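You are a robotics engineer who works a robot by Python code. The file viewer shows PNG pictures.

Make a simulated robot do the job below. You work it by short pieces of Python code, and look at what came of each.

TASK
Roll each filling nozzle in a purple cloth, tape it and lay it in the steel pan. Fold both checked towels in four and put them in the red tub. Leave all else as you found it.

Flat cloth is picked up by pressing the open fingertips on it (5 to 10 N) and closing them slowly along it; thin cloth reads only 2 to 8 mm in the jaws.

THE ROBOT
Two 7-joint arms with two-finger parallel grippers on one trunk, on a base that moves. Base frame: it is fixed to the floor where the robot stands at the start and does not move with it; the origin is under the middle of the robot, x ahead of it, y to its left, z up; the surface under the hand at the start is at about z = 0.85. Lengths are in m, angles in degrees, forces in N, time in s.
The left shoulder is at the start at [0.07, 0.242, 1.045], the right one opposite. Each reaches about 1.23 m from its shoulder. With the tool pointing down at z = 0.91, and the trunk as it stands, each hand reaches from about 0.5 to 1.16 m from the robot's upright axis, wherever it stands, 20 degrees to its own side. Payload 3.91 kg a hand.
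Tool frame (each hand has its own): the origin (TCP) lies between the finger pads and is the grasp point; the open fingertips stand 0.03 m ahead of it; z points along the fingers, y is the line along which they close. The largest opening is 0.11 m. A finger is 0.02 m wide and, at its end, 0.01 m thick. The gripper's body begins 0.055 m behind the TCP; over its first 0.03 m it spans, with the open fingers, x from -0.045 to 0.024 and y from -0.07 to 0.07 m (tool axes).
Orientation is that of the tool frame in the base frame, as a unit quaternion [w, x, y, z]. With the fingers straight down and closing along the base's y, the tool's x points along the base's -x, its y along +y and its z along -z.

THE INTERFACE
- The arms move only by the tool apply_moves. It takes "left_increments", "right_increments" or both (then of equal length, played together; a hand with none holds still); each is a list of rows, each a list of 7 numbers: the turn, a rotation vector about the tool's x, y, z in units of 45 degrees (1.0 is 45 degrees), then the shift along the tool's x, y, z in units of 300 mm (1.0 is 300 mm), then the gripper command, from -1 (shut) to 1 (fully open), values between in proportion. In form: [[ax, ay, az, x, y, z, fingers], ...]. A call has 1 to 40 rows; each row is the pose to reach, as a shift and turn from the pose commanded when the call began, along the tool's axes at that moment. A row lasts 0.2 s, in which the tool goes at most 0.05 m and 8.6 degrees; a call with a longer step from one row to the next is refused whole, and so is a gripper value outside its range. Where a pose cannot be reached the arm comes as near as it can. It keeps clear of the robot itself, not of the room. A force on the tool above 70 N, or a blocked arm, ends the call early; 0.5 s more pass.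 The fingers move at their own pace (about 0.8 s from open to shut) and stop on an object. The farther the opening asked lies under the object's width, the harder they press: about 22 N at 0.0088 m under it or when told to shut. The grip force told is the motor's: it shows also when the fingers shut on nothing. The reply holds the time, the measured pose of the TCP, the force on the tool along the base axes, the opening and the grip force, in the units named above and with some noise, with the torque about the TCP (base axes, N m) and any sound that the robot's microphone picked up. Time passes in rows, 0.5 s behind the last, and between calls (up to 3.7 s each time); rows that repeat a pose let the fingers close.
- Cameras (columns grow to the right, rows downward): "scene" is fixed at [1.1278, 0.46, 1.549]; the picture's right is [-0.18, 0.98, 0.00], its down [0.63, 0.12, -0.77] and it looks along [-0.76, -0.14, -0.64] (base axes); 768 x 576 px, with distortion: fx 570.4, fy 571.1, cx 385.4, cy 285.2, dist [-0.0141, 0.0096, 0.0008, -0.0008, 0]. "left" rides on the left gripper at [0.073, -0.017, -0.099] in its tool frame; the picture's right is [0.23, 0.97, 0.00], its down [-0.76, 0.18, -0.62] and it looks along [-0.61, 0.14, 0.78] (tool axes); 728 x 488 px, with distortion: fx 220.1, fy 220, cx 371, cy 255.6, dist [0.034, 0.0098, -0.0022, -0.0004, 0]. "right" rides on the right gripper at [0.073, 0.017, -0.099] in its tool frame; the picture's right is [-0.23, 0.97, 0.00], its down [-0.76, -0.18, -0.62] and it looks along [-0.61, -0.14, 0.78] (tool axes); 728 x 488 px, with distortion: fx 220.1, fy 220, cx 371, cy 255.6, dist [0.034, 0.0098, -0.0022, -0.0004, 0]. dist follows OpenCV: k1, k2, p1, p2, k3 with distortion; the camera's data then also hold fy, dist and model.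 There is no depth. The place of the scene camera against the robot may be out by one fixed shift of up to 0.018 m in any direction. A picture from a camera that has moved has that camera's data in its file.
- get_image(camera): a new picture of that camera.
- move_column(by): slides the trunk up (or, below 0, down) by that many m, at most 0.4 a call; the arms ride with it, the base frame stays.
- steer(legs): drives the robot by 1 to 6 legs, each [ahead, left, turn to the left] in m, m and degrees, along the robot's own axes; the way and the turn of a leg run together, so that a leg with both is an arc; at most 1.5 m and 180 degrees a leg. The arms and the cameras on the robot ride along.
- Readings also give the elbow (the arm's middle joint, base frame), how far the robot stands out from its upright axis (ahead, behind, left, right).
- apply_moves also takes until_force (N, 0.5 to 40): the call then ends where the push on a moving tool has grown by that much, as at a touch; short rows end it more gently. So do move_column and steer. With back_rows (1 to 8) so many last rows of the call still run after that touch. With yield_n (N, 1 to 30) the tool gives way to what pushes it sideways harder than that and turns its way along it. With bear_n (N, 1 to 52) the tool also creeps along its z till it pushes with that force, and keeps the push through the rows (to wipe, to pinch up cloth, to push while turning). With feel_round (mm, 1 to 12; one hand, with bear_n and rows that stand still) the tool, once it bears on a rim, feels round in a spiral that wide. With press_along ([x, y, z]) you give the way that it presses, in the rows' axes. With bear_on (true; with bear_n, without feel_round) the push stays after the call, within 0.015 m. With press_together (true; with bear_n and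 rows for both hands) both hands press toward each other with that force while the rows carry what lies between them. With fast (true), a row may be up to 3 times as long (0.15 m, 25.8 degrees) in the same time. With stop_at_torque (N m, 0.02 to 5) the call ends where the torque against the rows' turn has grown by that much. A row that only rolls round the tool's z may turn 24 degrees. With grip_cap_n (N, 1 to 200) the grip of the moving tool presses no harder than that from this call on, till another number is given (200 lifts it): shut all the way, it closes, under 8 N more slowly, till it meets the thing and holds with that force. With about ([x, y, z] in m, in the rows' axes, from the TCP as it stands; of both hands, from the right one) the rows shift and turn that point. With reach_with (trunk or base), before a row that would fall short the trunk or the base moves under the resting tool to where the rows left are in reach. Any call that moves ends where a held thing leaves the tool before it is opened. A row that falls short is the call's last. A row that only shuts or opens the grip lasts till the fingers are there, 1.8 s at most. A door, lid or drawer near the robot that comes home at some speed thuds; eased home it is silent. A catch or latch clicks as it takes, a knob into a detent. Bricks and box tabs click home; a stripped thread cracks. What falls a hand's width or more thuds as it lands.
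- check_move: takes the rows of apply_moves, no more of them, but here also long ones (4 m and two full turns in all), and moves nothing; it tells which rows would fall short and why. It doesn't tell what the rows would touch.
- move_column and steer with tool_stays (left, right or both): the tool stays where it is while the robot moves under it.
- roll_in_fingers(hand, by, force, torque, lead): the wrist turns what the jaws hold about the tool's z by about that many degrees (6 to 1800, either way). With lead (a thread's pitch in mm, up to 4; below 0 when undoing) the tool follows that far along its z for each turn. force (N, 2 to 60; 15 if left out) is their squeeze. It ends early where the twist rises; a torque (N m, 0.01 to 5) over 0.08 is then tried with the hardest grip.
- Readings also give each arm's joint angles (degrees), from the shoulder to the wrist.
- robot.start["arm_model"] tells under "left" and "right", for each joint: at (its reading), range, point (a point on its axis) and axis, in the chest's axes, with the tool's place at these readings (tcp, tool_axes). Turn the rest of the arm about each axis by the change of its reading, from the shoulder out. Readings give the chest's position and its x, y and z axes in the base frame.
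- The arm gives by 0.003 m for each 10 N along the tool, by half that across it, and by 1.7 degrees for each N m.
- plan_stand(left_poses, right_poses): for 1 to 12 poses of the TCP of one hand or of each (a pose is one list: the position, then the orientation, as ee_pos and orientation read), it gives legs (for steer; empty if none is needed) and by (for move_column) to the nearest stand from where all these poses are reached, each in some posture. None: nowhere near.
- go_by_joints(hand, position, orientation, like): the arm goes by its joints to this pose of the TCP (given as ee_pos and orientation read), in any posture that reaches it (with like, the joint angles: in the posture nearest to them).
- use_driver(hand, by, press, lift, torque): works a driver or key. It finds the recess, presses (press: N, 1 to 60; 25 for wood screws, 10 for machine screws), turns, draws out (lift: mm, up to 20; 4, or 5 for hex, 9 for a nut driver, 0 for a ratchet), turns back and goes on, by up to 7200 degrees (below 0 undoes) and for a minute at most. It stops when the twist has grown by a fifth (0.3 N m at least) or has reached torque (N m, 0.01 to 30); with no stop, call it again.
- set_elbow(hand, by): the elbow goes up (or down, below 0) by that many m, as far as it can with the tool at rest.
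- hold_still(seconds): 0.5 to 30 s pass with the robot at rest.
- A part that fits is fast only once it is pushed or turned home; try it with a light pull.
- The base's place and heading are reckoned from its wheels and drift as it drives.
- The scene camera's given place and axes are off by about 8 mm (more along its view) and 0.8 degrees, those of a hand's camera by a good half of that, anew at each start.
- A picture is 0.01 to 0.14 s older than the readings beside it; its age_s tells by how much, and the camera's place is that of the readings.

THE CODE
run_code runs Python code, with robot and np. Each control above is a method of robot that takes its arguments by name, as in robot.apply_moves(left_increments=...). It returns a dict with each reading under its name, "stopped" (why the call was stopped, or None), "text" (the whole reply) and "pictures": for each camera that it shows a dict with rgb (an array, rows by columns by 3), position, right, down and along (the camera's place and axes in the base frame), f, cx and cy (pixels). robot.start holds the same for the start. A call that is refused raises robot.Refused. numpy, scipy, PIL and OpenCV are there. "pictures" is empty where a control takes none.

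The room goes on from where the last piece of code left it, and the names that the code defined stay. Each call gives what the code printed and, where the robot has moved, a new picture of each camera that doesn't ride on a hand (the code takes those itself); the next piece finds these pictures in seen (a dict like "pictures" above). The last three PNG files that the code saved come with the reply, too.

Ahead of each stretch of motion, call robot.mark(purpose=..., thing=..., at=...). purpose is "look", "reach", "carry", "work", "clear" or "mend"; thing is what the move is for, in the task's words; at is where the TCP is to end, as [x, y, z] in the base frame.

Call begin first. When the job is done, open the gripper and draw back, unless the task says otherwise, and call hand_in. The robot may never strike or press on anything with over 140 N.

Request:
begin()

```text
The code runs in /workdir/runs/start0.
t: 0.0
left_ee_pos: [0.5096, 0.7525, 1.0575]
left_orientation: [-0.001, 0.0, 1.0, 0.0]
left_wrist_force: [0.0, 0.0, 0.0]
left_ft_torque: [0.0, 0.0, 0.0]
left_grip_width: 0.11
left_grasp_force: 0.1
left_joint angles: [-60.5, 83.9, 86.8, 104.6, 93.5, -115.8, 9.3]
left_elbow: [0.053, 0.784, 1.033]
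right_ee_pos: [0.7395, 0.0278, 1.0765]
right_orientation: [0.0, 0.0, 1.0, -0.001]
right_wrist_force: [0.0, 0.0, 0.0]
right_ft_torque: [0.0, 0.0, 0.0]
right_grip_width: 0.11
right_grasp_force: 0.1
right_joint angles: [106.9, 25.1, -87.2, 96.8, -73.9, 97.6, -106.9]
right_elbow: [0.553, -0.439, 1.194]
trunk travel left (down, up): [-0.49, 0.45]
robot x, y, heading: [-0.0001, 0.0013, -0.0]
stands out: [0.79, 0.27, 0.86, 0.51]
chest position: [0.0079, 0.0045, 1.0448]
chest axes: [[1.0, -0.0002, -0.0075], [0.0002, 1.0, -0.0043], [0.0075, 0.0043, 1.0]]
at 0 s; pictures: scene
```

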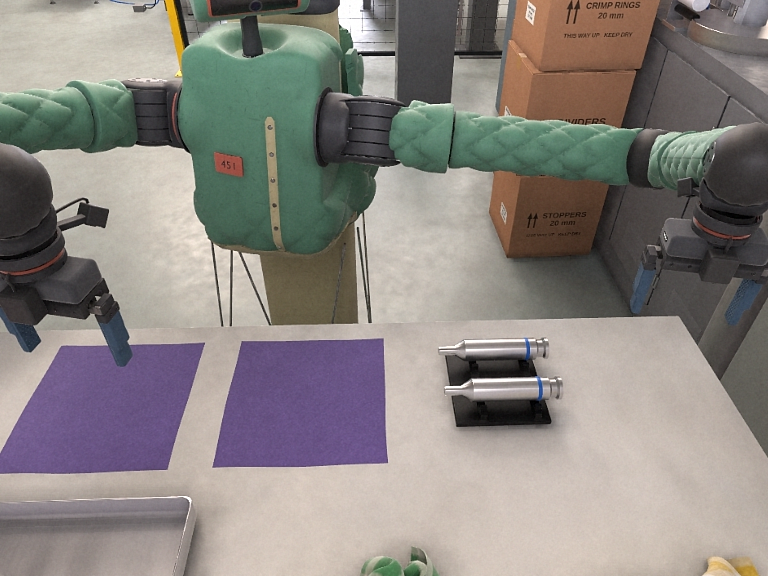

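```python
from PIL import Image
import cv2, json
print(robot.start.keys())
def save(p,name,scale=1):
    im=Image.fromarray(p['rgb'])
    if scale!=1: im=im.resize((int(im.width*scale),int(im.height*scale)),Image.LANCZOS)
    im.save(name)
P={}
for c in ['scene','left','right']:
    r=robot.get_image(camera=c)
    print(r.keys())
    p=r['pictures'][c]; P[c]=p
    print({k:v for k,v in p.items() if k!='rgb'})
    save(p,c+'0.png',2)
print(robot.start['arm_model'])
```

```text
dict_keys(['stopped', 'text', 't', 'left_ee_pos', 'left_orientation', 'left_wrist_force', 'left_ft_torque', 'left_grip_width', 'left_grasp_force', 'left_joint angles', 'left_elbow', 'right_ee_pos', 'right_orientation', 'right_wrist_force', 'right_ft_torque', 'right_grip_width', 'right_grasp_force', 'right_joint angles', 'right_elbow', 'trunk travel left (down, up)', 'robot x, y, heading', 'stands out', 'chest position', 'chest axes', 'pictures', 'arm_model'])
dict_keys(['stopped', 'text', 'taken', 'pictures'])
{'position': array([1.1278, 0.46  , 1.549 ]), 'right': array([-0.1813,  0.9834,  0.    ]), 'down': array([ 0.63  ,  0.1161, -0.7679]), 'along': array([-0.7552, -0.1392, -0.6406]), 'f': 570.4, 'cx': 385.4, 'cy': 285.2, 'fy': 571.1, 'dist': array([-0.0141,  0.0096,  0.0008, -0.0008,  0.    ]), 'model': 'radial', 'age_s': 0.072}
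dict_keys(['stopped', 'text', 'taken', 'pictures'])
{'position': array([0.4352, 0.7357, 1.1562]), 'right': array([-2.270e-01,  9.739e-01, -4.000e-04]), 'down': array([0.762 , 0.1779, 0.6226]), 'along': array([ 0.6064,  0.1411, -0.7826]), 'f': 220.1, 'cx': 371.0, 'cy': 255.6, 'fy': 220.0, 'dist': array([ 0.034 ,  0.0098, -0.0022, -0.0004,  0.    ]), 'model': 'radial', 'age_s': 0.029}
dict_keys(['stopped', 'text', 'taken', 'pictures'])
{'position': array([0.6669, 0.0454, 1.174 ]), 'right': array([ 0.2283,  0.9735, -0.0016]), 'down': array([ 0.7617, -0.1776,  0.6232]), 'along': array([ 0.6064, -0.1435, -0.7821]), 'f': 220.1, 'cx': 371.0, 'cy': 255.6, 'fy': 220.0, 'dist': array([ 0.034 ,  0.0098, -0.0022, -0.0004,  0.    ]), 'model': 'radial', 'age_s': 0.046}
{'left': {'at': [-60.48, 83.88, 86.81, 104.59, 93.52, -115.77, 9.34], 'range': [[-66.0, 170.0], [-23.0, 147.0], [-147.0, 147.0], [2.0, 144.0], [-164.0, 164.0], [-115.0, 115.0], [-172.0, 172.0]], 'point': [[0.0621, 0.1514, 0.0019], [0.0621, 0.238, 0.0022], [0.0471, 0.3993, -0.0057], [0.0451, 0.7797, -0.0076], [0.1911, 0.7926, 0.0661], [0.4907, 0.7419, 0.2174], [0.4914, 0.7423, 0.1624]], 'axis': [[0.0, -1.0, -0.0043], [0.4993, 0.0037, -0.8664], [0.0924, -0.9945, 0.0489], [0.4507, -0.0021, -0.8927], [-0.8826, 0.1493, -0.4459], [-0.1617, -0.9868, -0.0105], [-0.0139, -0.0083, 0.9999]], 'slides': [False, False, False, False, False, False, False], 'tcp': [0.4933, 0.7435, 0.0274], 'tool_axes': [[-0.9999, -0.0005, -0.0139], [-0.0006, 1.0, 0.0083], [0.0139, 0.0083, -0.9999]]}, 'right': {'at': [106.86, 25.15, -87.2, 96.77, -73.86, 97.63, -106.88], 'range': [[-66.0, 170.0], [-23.0, 147.0], [-147.0, 147.0], [2.0, 144.0], [-164.0, 164.0], [-115.0, 115.0], [-172.0, 172.0]], 'point': [[0.0621, -0.1604, 0.0005], [0.0621, -0.247, 0.0001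], [0.2024, -0.3161, 0.0435], [0.5441, -0.4439, 0.1512], [0.6233, -0.3043, 0.1848], [0.7205, 0.0173, 0.2336], [0.7213, 0.0177, 0.1786]], 'axis': [[0.0, -1.0, -0.0043], [0.2971, 0.0041, -0.9548], [0.8643, -0.4261, 0.2672], [-0.3166, -0.0482, 0.9473], [0.2861, 0.9473, 0.1439], [-0.9567, 0.2907, -0.0114], [0.0142, 0.0074, -0.9999]], 'slides': [False, False, False, False, False, False, False], 'tcp': [0.7232, 0.0187, 0.0436], 'tool_axes': [[-0.9999, 0.0003, -0.0142], [0.0002, 1.0, 0.0074], [0.0142, 0.0074, -0.9999]]}}
at 0 s; pictures: scene0.png, left0.png, right0.png
```

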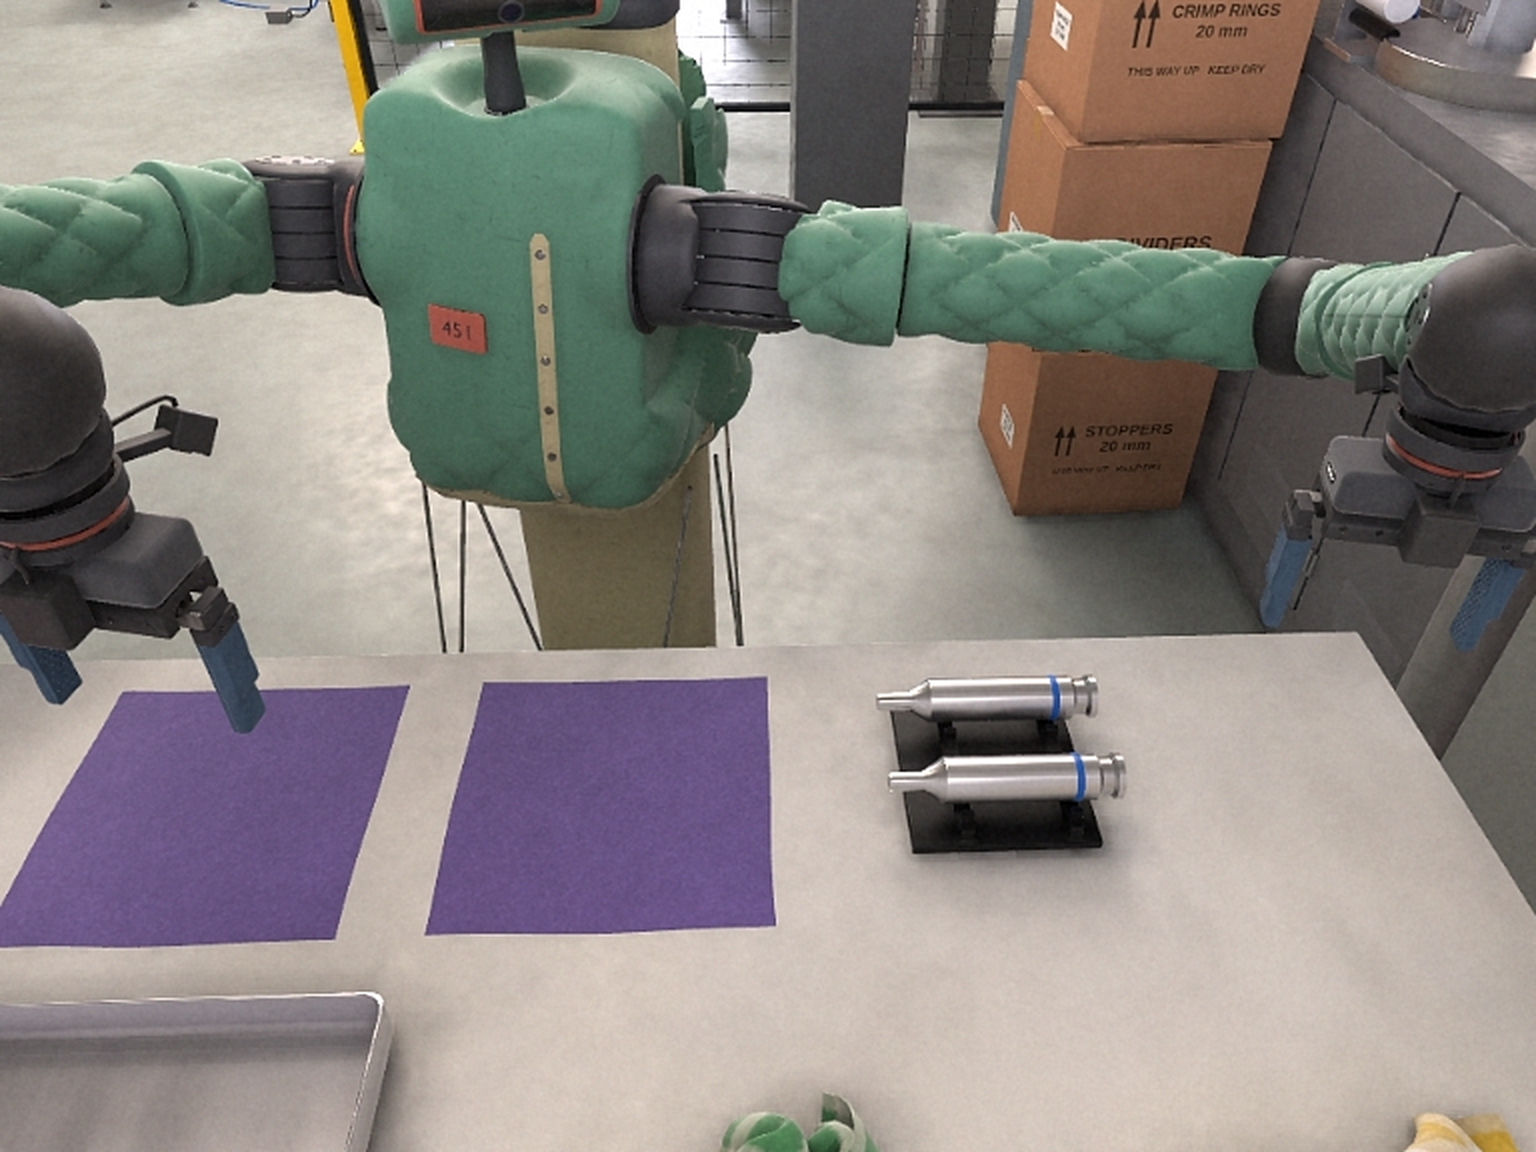

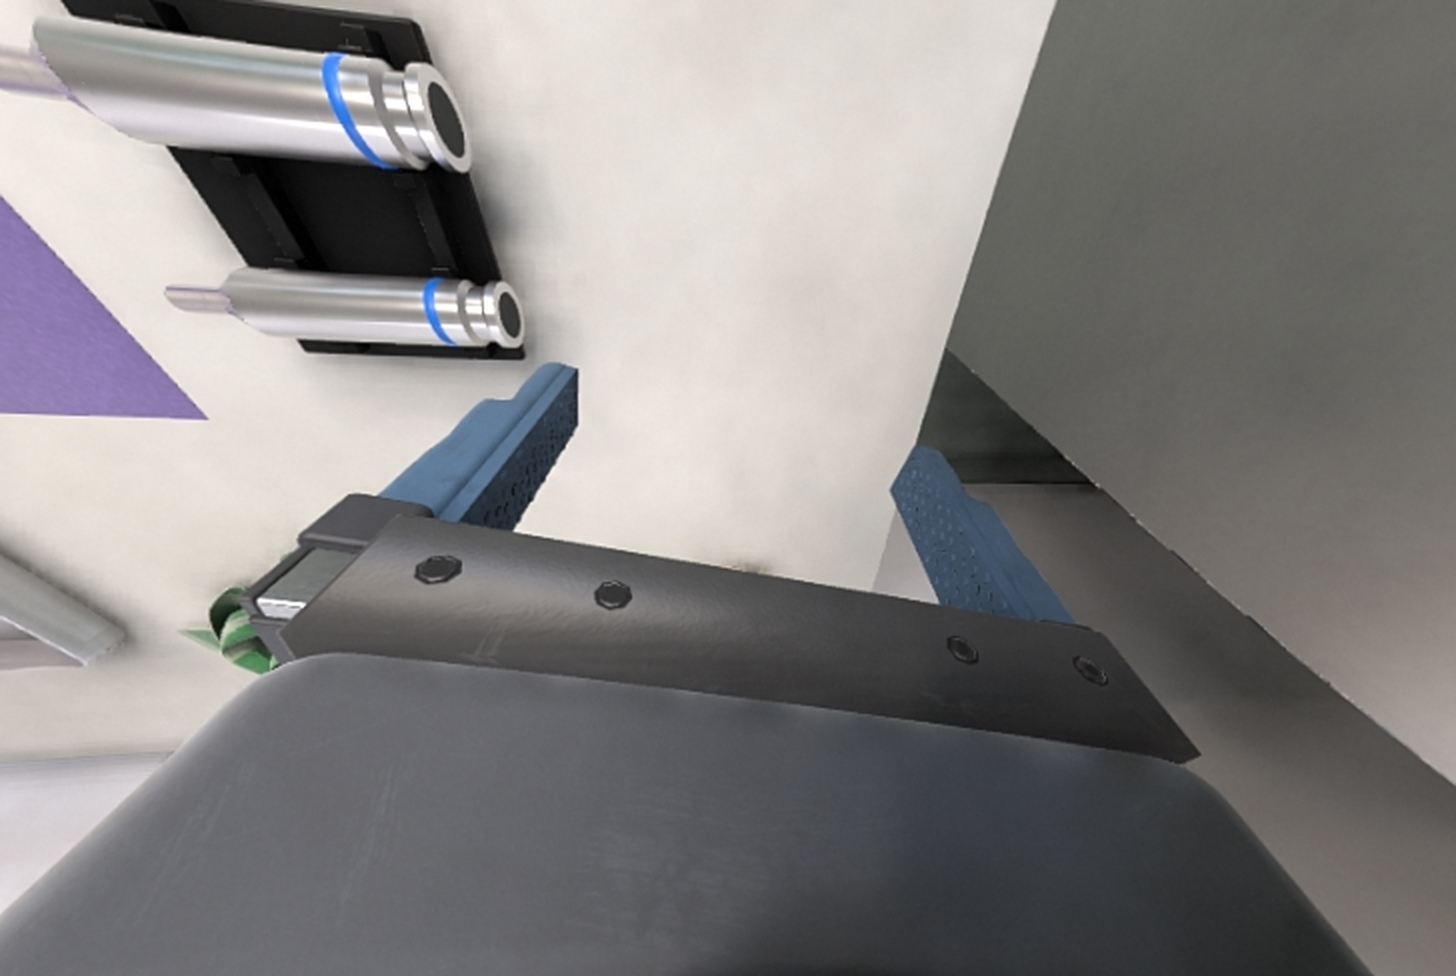

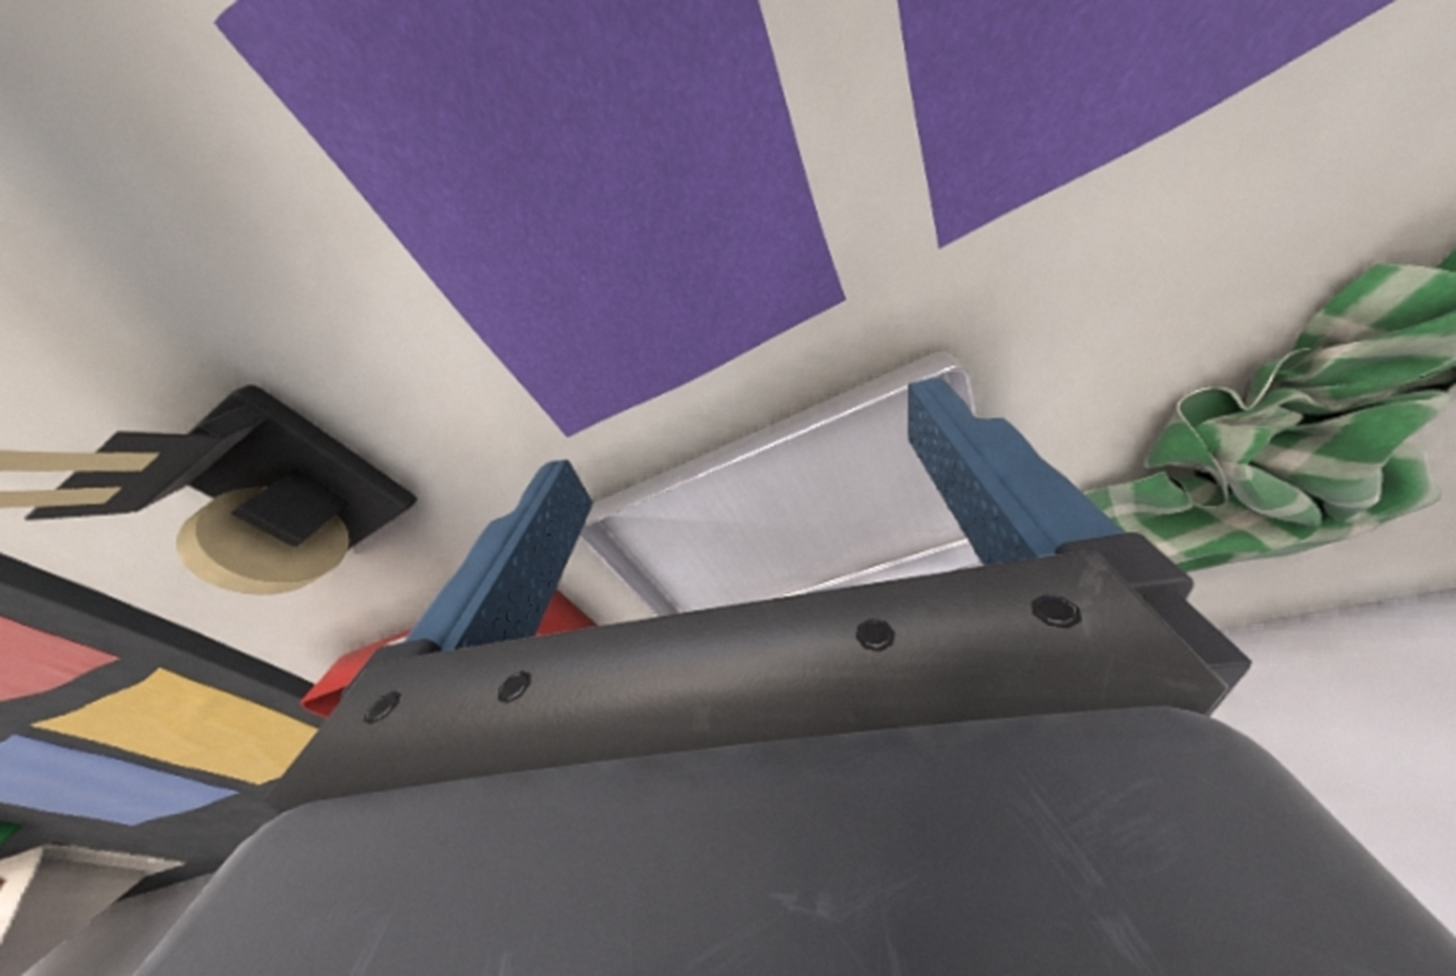

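```python
from scipy.spatial.transform import Rotation as Rot
def K(p): return np.array([[p['f'],0,p['cx']],[0,p.get('fy',p['f']),p['cy']],[0,0,1.]])
def Rc(p): return np.array([p['right'],p['down'],p['along']])
def ray(p,u,v):
    n=cv2.undistortPoints(np.array([[[u,v]]],float),K(p),np.array(p['dist'],float))[0,0]
    d=Rc(p).T@np.array([n[0],n[1],1]); return d/np.linalg.norm(d)
def onz(p,u,v,z=0.85):
    d=ray(p,u,v); o=np.array(p['position']); return o+d*(z-o[2])/d[2]
def proj(p,X):
    X=np.atleast_2d(np.array(X,float)); c=(X-np.array(p['position']))@Rc(p).T
    x=c[:,0]/c[:,2]; y=c[:,1]/c[:,2]; k1,k2,p1,p2,k3=p['dist']; r2=x*x+y*y
    f=1+k1*r2+k2*r2*r2+k3*r2**3
    xd=x*f+2*p1*x*y+p2*(r2+2*x*x); yd=y*f+p1*(r2+2*y*y)+2*p2*x*y
    uv=np.stack([p['f']*xd+p['cx'],p.get('fy',p['f'])*yd+p['cy']],1)
    uv[(c[:,2]<=0.01)|(r2>6)]=-1000
    return uv
def tri(obs):
    A=np.zeros((3,3));b=np.zeros(3);L=[]
    for p,u,v in obs:
        d=ray(p,u,v);M=np.eye(3)-np.outer(d,d);A+=M;b+=M@np.array(p['position']);L.append((M,np.array(p['position'])))
    X=np.linalg.solve(A,b); return X,[round(float(np.linalg.norm(M@(X-o))),4) for M,o in L]
def ortho(p,x0,x1,y0,y1,z=0.85,res=0.001,grid=0.05,name=None):
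    # up = +x, left = +y (as the robot sees it)
    xs=np.arange(x1,x0,-res); ys=np.arange(y1,y0,-res)
    XX,YY=np.meshgrid(xs,ys,indexing='ij')
    uv=proj(p,np.stack([XX.ravel(),YY.ravel(),np.full(XX.size,z)],1)).astype(np.float32)
    im=cv2.remap(p['rgb'],uv[:,0].reshape(XX.shape),uv[:,1].reshape(XX.shape),cv2.INTER_CUBIC)
    im=np.ascontiguousarray(im)
    if grid:
        ov=im.copy()
        for x in np.arange(np.ceil(x0/grid)*grid,x1,grid):
            r=int(round((x1-x)/res)); cv2.line(ov,(0,r),(im.shape[1],r),(0,255,255),1)
        for y in np.arange(np.ceil(y0/grid)*grid,y1,grid):
            c=int(round((y1-y)/res)); cv2.line(ov,(c,0),(c,im.shape[0]),(0,255,255),1)
        im=cv2.addWeighted(ov,0.3,im,0.7,0)
        for x in np.arange(np.ceil(x0/grid)*grid,x1,grid):
            r=int(round((x1-x)/res)); cv2.putText(im,'%.2f'%x,(2,r-2),0,0.4,(255,0,0),1)
        for y in np.arange(np.ceil(y0/grid)*grid,y1,grid):
            c=int(round((y1-y)/res)); cv2.putText(im,'%.2f'%y,(c+2,12),0,0.4,(255,0,0),1)
    if name: Image.fromarray(im).save(name)
    return im
np.set_printoptions(precision=4,suppress=True,linewidth=160)
ortho(P['scene'],0.3,1.3,-0.4,1.0,name='a.png',grid=0.1)
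ortho(P['right'],0.5,1.5,-0.7,0.8,name='b.png',grid=0.1)
ortho(P['left'],0.3,1.3,-0.2,1.0,name='c.png',grid=0.1)
S=P['scene'];Rr=P['right'];Ll=P['left']
print(tri([(S,335/2,938/2),(Rr,845/2,299/2)]))
print(tri([(S,426/2,934/2),(Rr,939/2,248/2)]))
print(tri([(S,776/2,925/2),(Ll,208/2,419/2)]))
for u,v in [(122,692),(409,686),(335,938),(483,683),(767,677),(776,925),(426,934),(1357,632),(1535,915)]: print(u,v,onz(S,u/2,v/2))
for u,v in [(215,22),(567,436),(845,299),(939,248)]: print(u,v,onz(Rr,u/2,v/2))
```

```text
(array([0.7536, 0.092 , 0.8628]), [0.0017, 0.0017])
(array([0.739 , 0.1501, 0.8612]), [0.0009, 0.0009])
(array([0.682 , 0.3844, 0.8444]), [0.0042, 0.0042])
122 692 [ 0.5619 -0.2051  0.85  ]
409 686 [0.5109 0.0323 0.85  ]
335 938 [0.7477 0.0838 0.85  ]
483 683 [0.4961 0.0932 0.85  ]
767 677 [0.4449 0.3308 0.85  ]
776 925 [0.6823 0.3816 0.85  ]
426 934 [0.7333 0.1444 0.85  ]
1357 632 [0.2927 0.8439 0.85  ]
1535 915 [0.5782 0.9073 0.85  ]
215 22 [ 0.5765 -0.1883  0.85  ]
567 436 [ 0.8084 -0.1363  0.85  ]
845 299 [0.756  0.0953 0.85  ]
939 248 [0.7409 0.1545 0.85  ]
at 0 s; pictures: a.png, b.png, c.png
```

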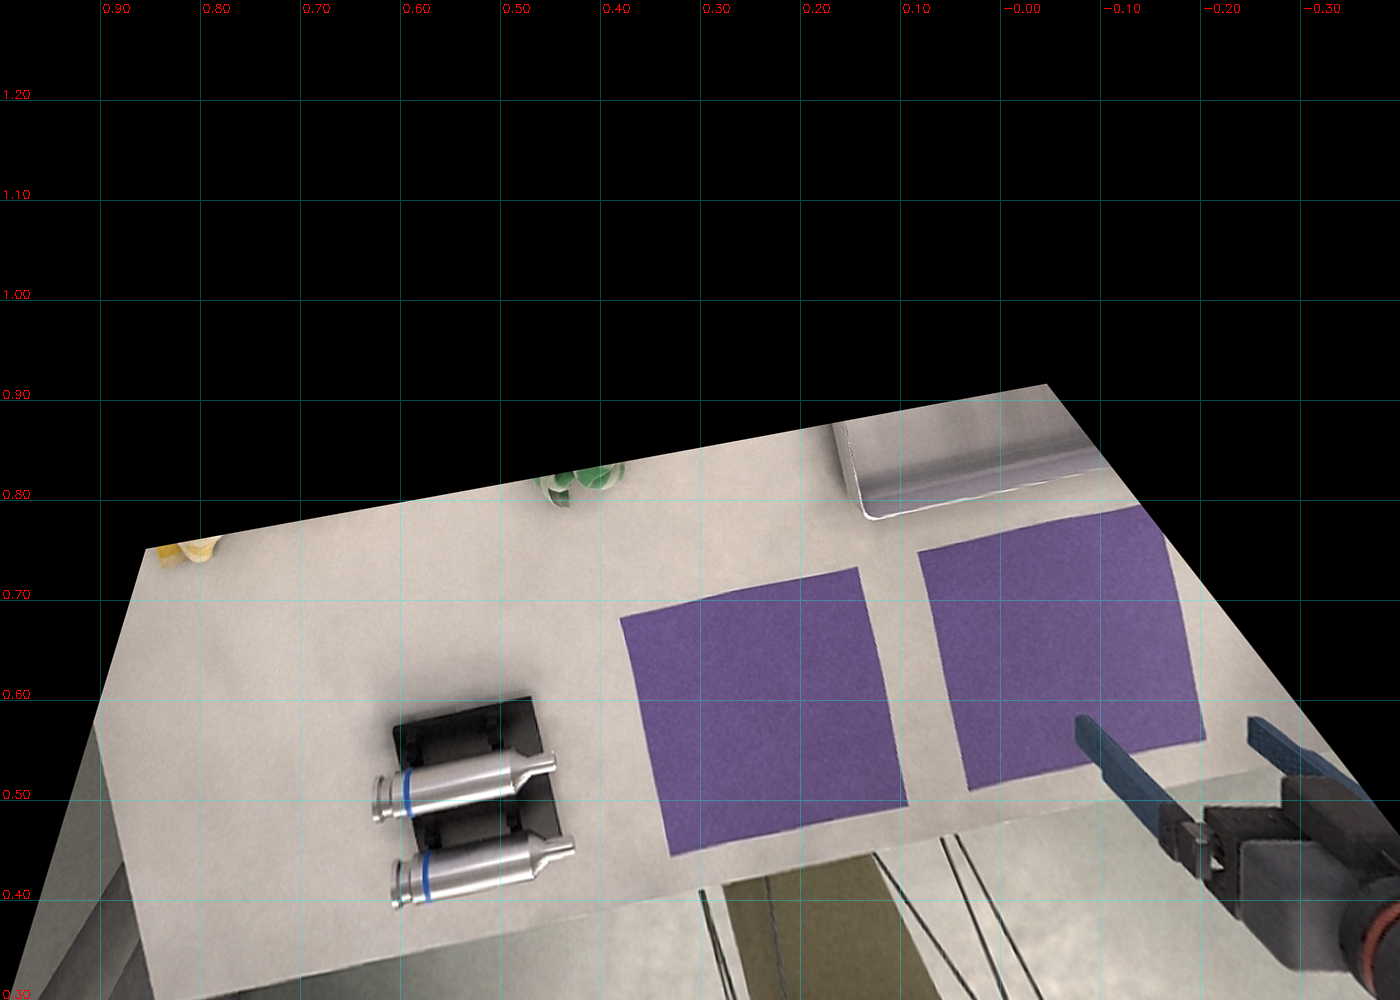

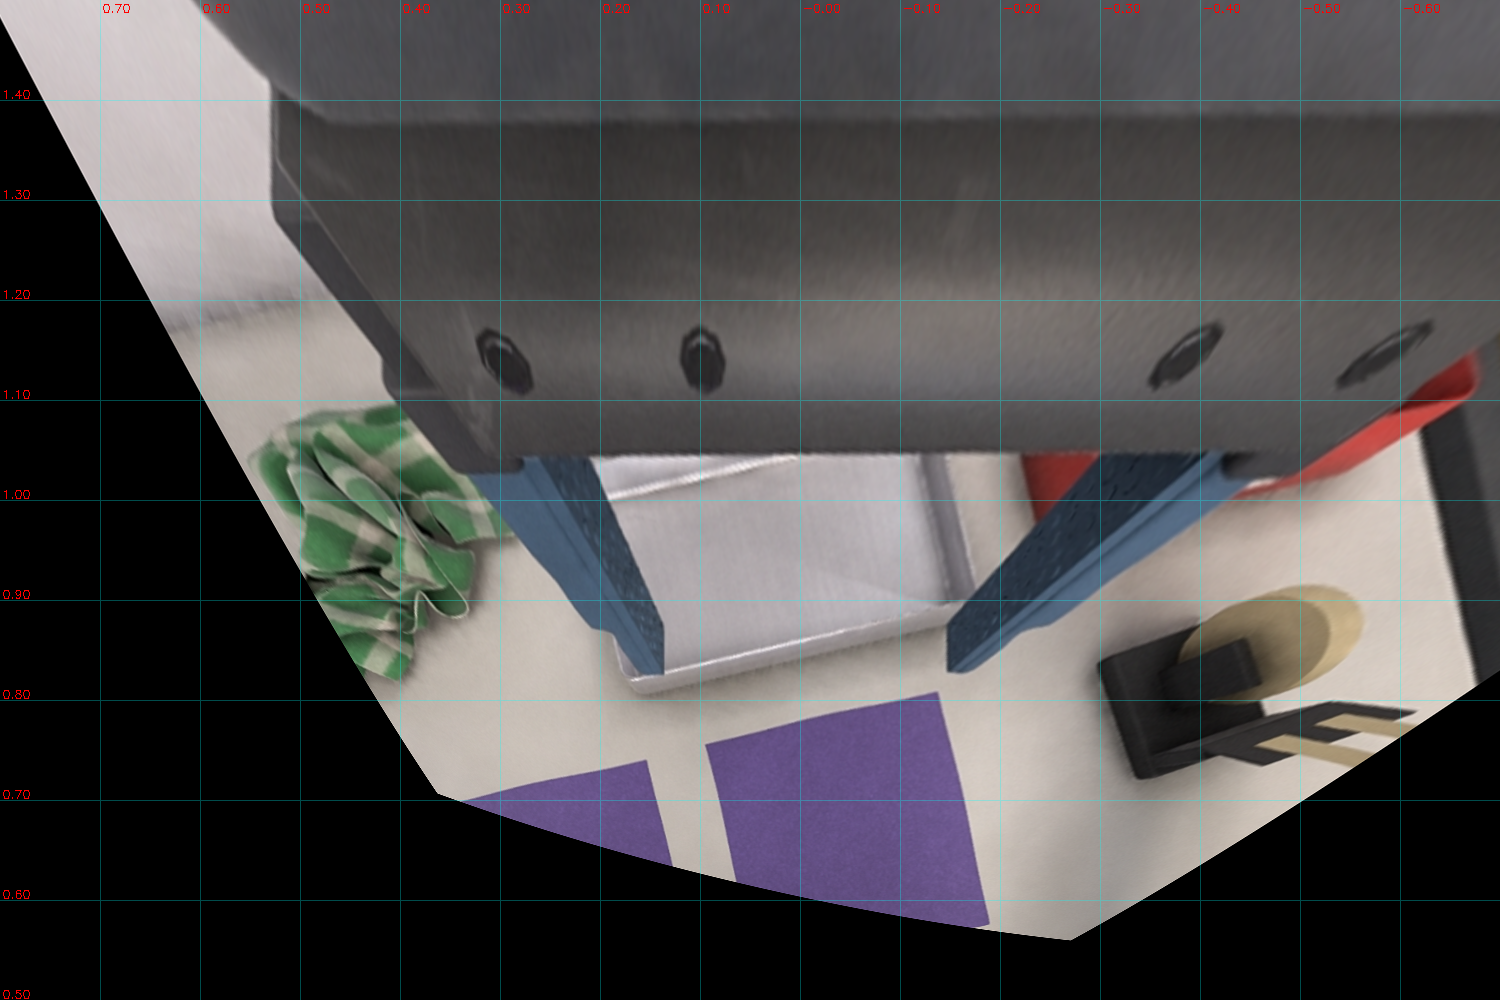

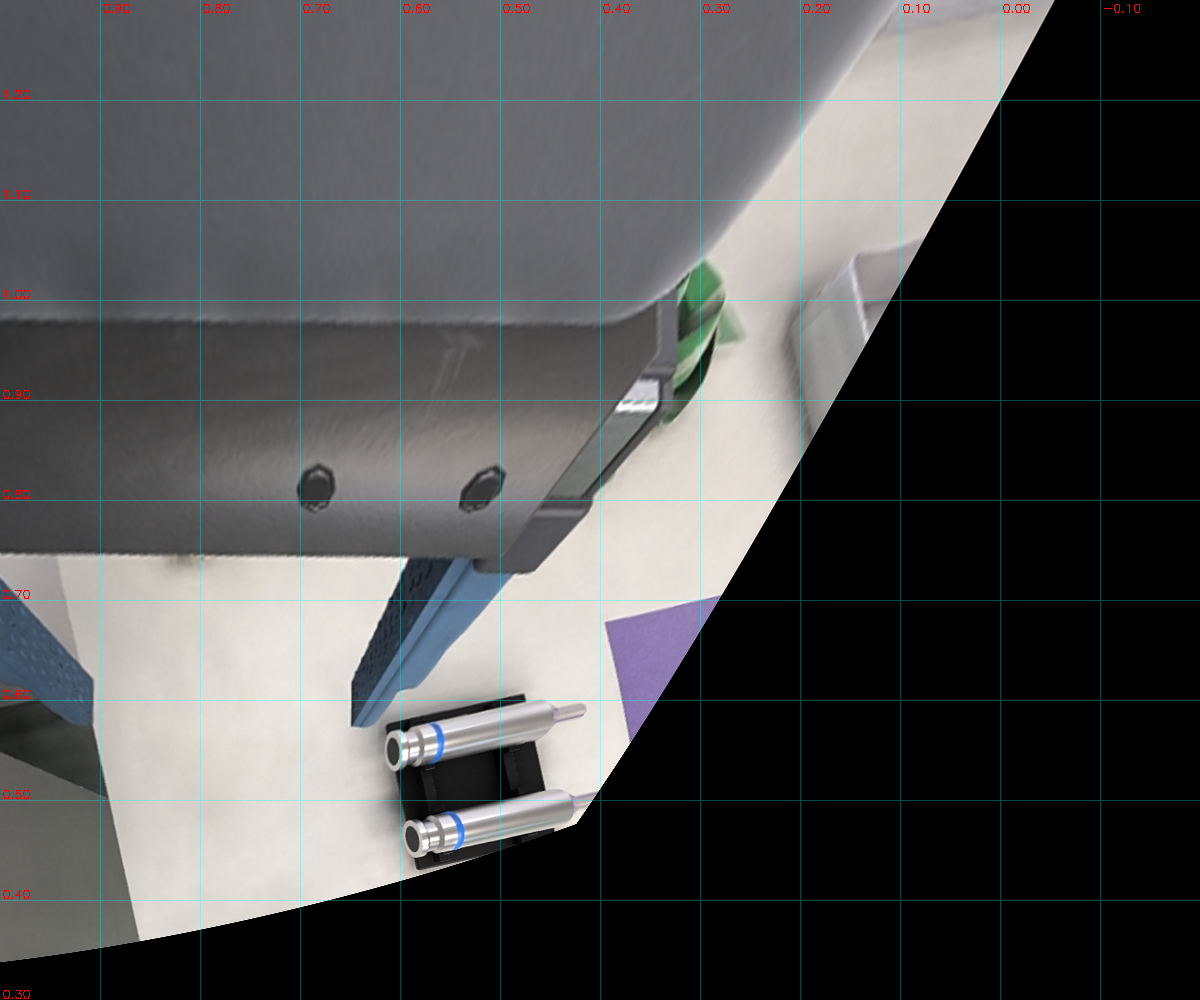

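```python
def crop(p,u0,v0,u1,v1,s=4,name=None,gain=1.0):
    im=Image.fromarray(np.clip(p['rgb'][v0:v1,u0:u1].astype(float)*gain,0,255).astype(np.uint8)).resize(((u1-u0)*s,(v1-v0)*s),Image.BICUBIC)
    a=np.array(im)
    st=10 if (u1-u0)<=200 else 20
    for u in range((u0//st+1)*st,u1,st):
        cv2.line(a,(int((u-u0+.5)*s),0),(int((u-u0+.5)*s),6),(255,0,0),1); cv2.putText(a,str(u),(int((u-u0)*s)-10,18),0,0.35,(255,0,0),1)
    for v in range((v0//st+1)*st,v1,st):
        cv2.line(a,(0,int((v-v0+.5)*s)),(6,int((v-v0+.5)*s)),(255,0,0),1); cv2.putText(a,str(v),(8,int((v-v0+.5)*s)+4),0,0.35,(255,0,0),1)
    if name: Image.fromarray(a).save(name)
    return a
crop(Rr,0,170,230,320,6,'a.png',1.3)
crop(S,420,320,580,440,8,'b.png')
crop(Ll,0,0,300,200,5,'c.png')
```

```text
at 0 s; pictures: a.png, b.png, c.png
```

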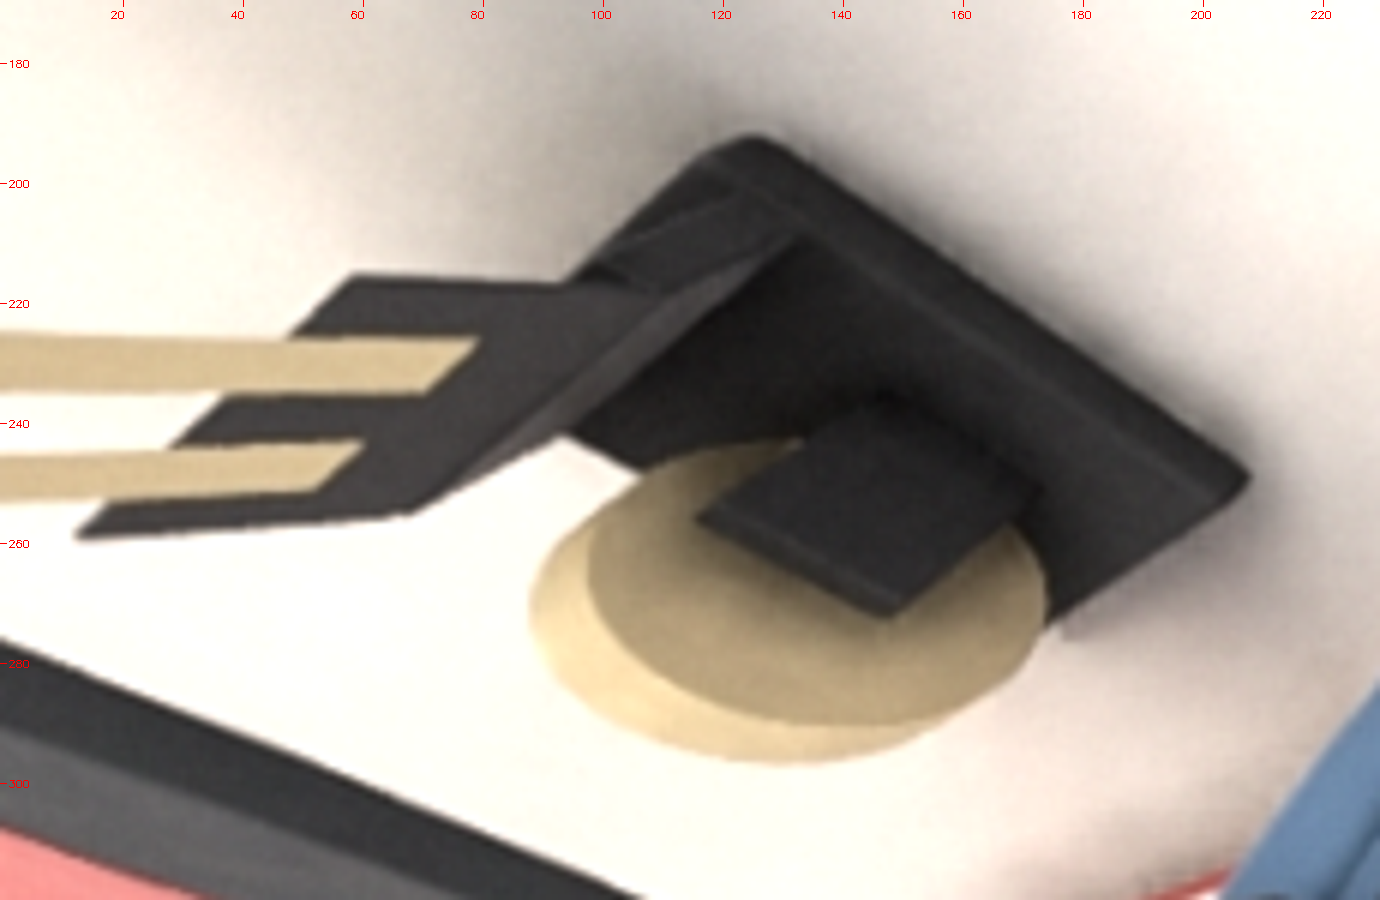

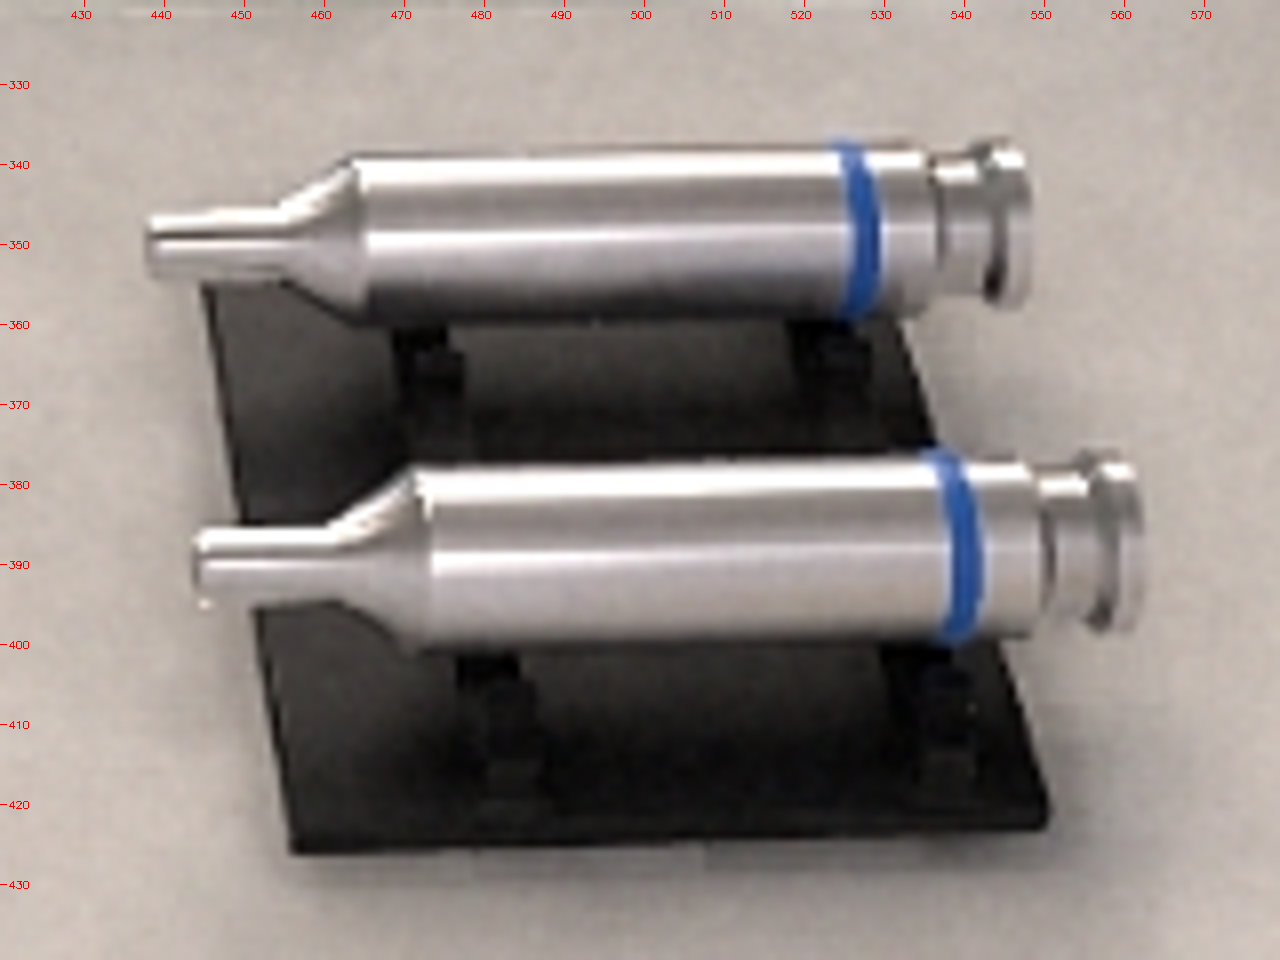

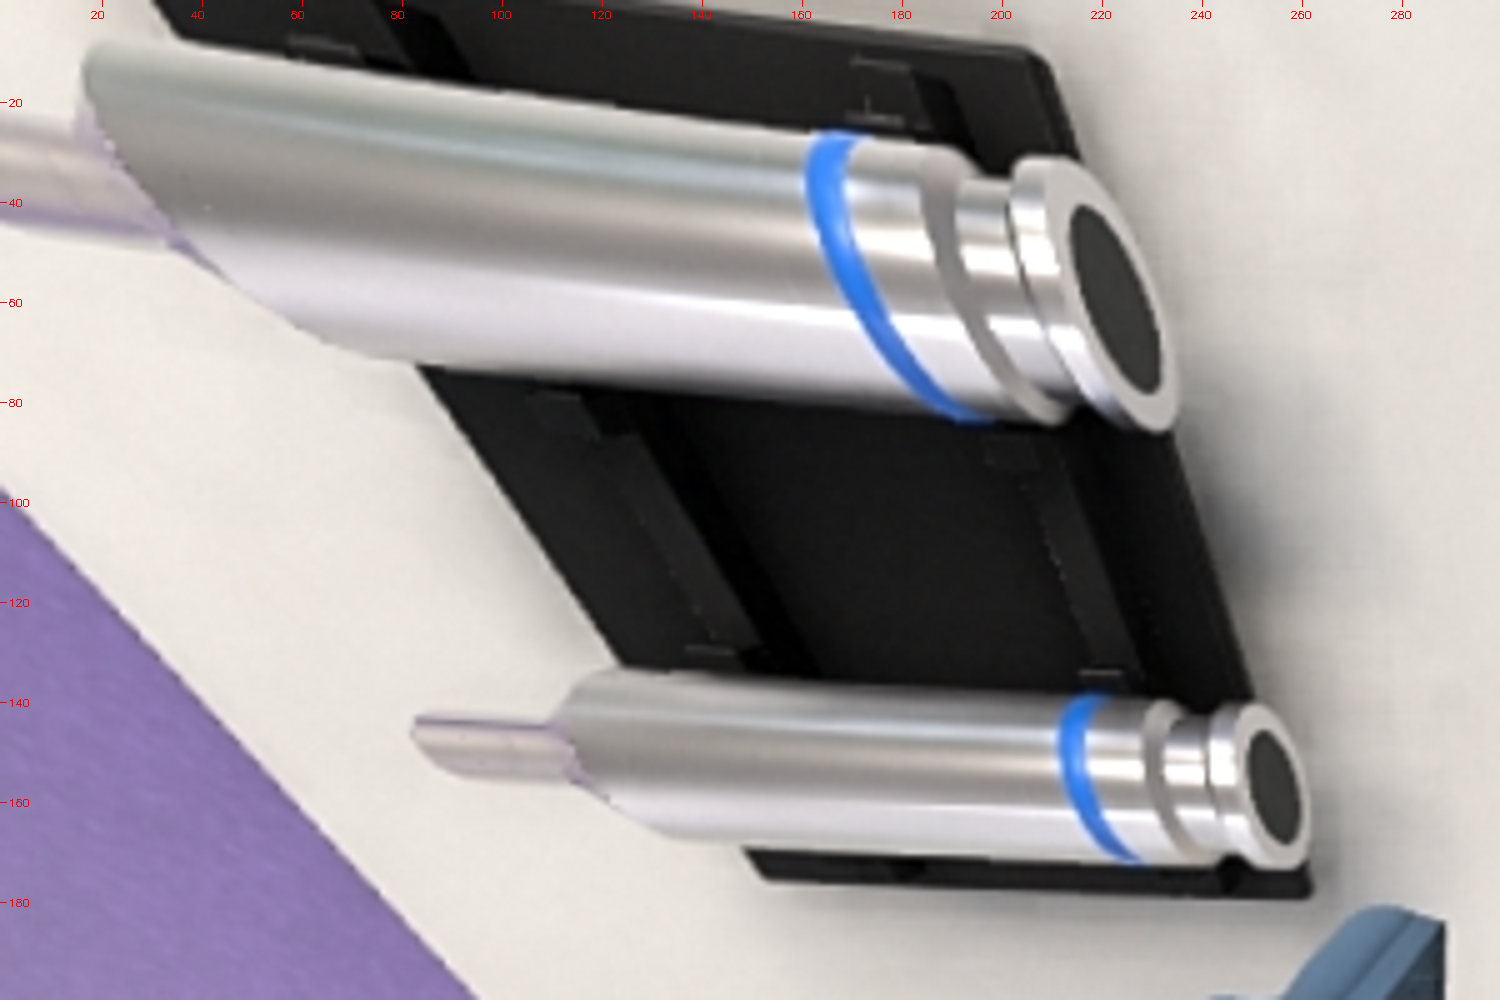

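```python
TH=np.radians(11.5)
U=np.array([np.cos(TH),np.sin(TH),0]); V=np.array([-np.sin(TH),np.cos(TH),0]); Z=np.array([0,0,1.])
T2B=np.stack([U,V,Z],1)
def tb(u,v,z): return T2B@np.array([u,v,z])
def bt(X): return np.array(X)@T2B
for nm,o in dict(far_end=[(S,560,387.3),(Ll,254.3,156.3)],far_tip=[(S,444,390),(Ll,87,148.5)],near_end=[(S,546,347),(Ll,222.5,59)],rack_fl=[(S,456,426),(Ll,152,175.5)],rack_fr=[(S,550.5,423),(Ll,262,178.5)]).items():
    X,e=tri(o); print(nm,X,bt(X),e)
for u,v in [(122,692),(409,686),(335,938),(483,683),(767,677),(776,925),(426,934),(1357,632),(1535,915),(0,661),(800,645)]: print(u,v,bt(onz(S,u/2,v/2)))
for u,v in [(215,22),(567,436),(845,299),(939,248),(250,384),(416,498)]: print(u,v,bt(onz(Rr,u/2,v/2)))
print(bt(onz(Ll,104,209.5)))
AM=robot.start['arm_model']
def fk(h,q,chest=None,full=False):
    m=AM[h]; Rm=np.eye(3); t=np.zeros(3); pts=[]
    for i in range(7):
        a=np.array(m['axis'][i]); p=np.array(m['point'][i])
        pts.append(Rm@p+t)
        Ri=Rot.from_rotvec(a/np.linalg.norm(a)*np.radians(q[i]-m['at'][i])).as_matrix()
        t=Rm@(p-Ri@p)+t; Rm=Rm@Ri
    pos=Rm@np.array(m['tcp'])+t; ax=Rm@np.array(m['tool_axes']).T
    if chest is None: chest=CH
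    cp,cR=chest
    if full: return cR@pos+cp,cR@ax,np.array([cR@p+cp for p in pts])
    return cR@pos+cp,cR@ax
ST=robot.start
def chest_of(r): return np.array(r['chest position']),np.array(r['chest axes']).T
CH=chest_of(ST)
for h in ['left','right']: print(fk(h,ST[h+'_joint angles'],full=True))
```

```text
far_end [0.5337 0.619  0.8847] [0.6464 0.5001 0.8847] [0.003, 0.003]
far_tip [0.5718 0.4488 0.8841] [0.6497 0.3258 0.8841] [0.0043, 0.0043]
near_end [0.4554 0.6012 0.8861] [0.5661 0.4983 0.8861] [0.0043, 0.0043]
rack_fl [0.606  0.4721 0.8495] [0.688  0.3418 0.8495] [0.0033, 0.0033]
rack_fr [0.5741 0.6106 0.8488] [0.6843 0.4838 0.8488] [0.0035, 0.0035]
122 692 [ 0.5097 -0.313   0.85  ]
409 686 [ 0.5071 -0.0702  0.85  ]
335 938 [ 0.7494 -0.067   0.85  ]
483 683 [ 0.5047 -0.0076  0.85  ]
767 677 [0.502  0.2355 0.85  ]
776 925 [0.7446 0.2379 0.85  ]
426 934 [ 0.7474 -0.0047  0.85  ]
1357 632 [0.4551 0.7686 0.85  ]
1535 915 [0.7475 0.7738 0.85  ]
0 661 [ 0.4699 -0.4359  0.85  ]
800 645 [0.4627 0.2654 0.85  ]
215 22 [ 0.5274 -0.2995  0.85  ]
567 436 [ 0.765  -0.2948  0.85  ]
845 299 [ 0.7598 -0.0573  0.85  ]
939 248 [0.7568 0.0037 0.85  ]
250 384 [ 0.639  -0.4754  0.85  ]
416 498 [ 0.761 -0.458  0.85 ]
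[0.7436 0.2525 0.85  ]
(array([0.5016, 0.7479, 1.0652]), array([[-1.    ,  0.0007,  0.0054],
       [ 0.0007,  1.    ,  0.0046],
       [-0.0054,  0.0046, -1.    ]]), array([[0.07  , 0.1559, 1.0456],
       [0.0701, 0.2425, 1.0455],
       [0.0551, 0.4038, 1.0371],
       [0.0533, 0.7842, 1.0336],
       [0.1999, 0.7973, 1.1061],
       [0.5006, 0.747 , 1.2552],
       [0.5009, 0.7472, 1.2002]]))
(array([0.7311, 0.0239, 1.0832]), array([[-1.    , -0.0011,  0.0082],
       [-0.0012,  1.    ,  0.003 ],
       [-0.0082,  0.003 , -1.    ]]), array([[ 0.07  , -0.1559,  1.0455],
       [ 0.07  , -0.2425,  1.0455],
       [ 0.2106, -0.3113,  1.0883],
       [ 0.5531, -0.4384,  1.1942],
       [ 0.6324, -0.2986,  1.2266],
       [ 0.7295,  0.0234,  1.2732],
       [ 0.73  ,  0.0235,  1.2182]]))
at 0 s; pictures: none, as the robot has not moved
```

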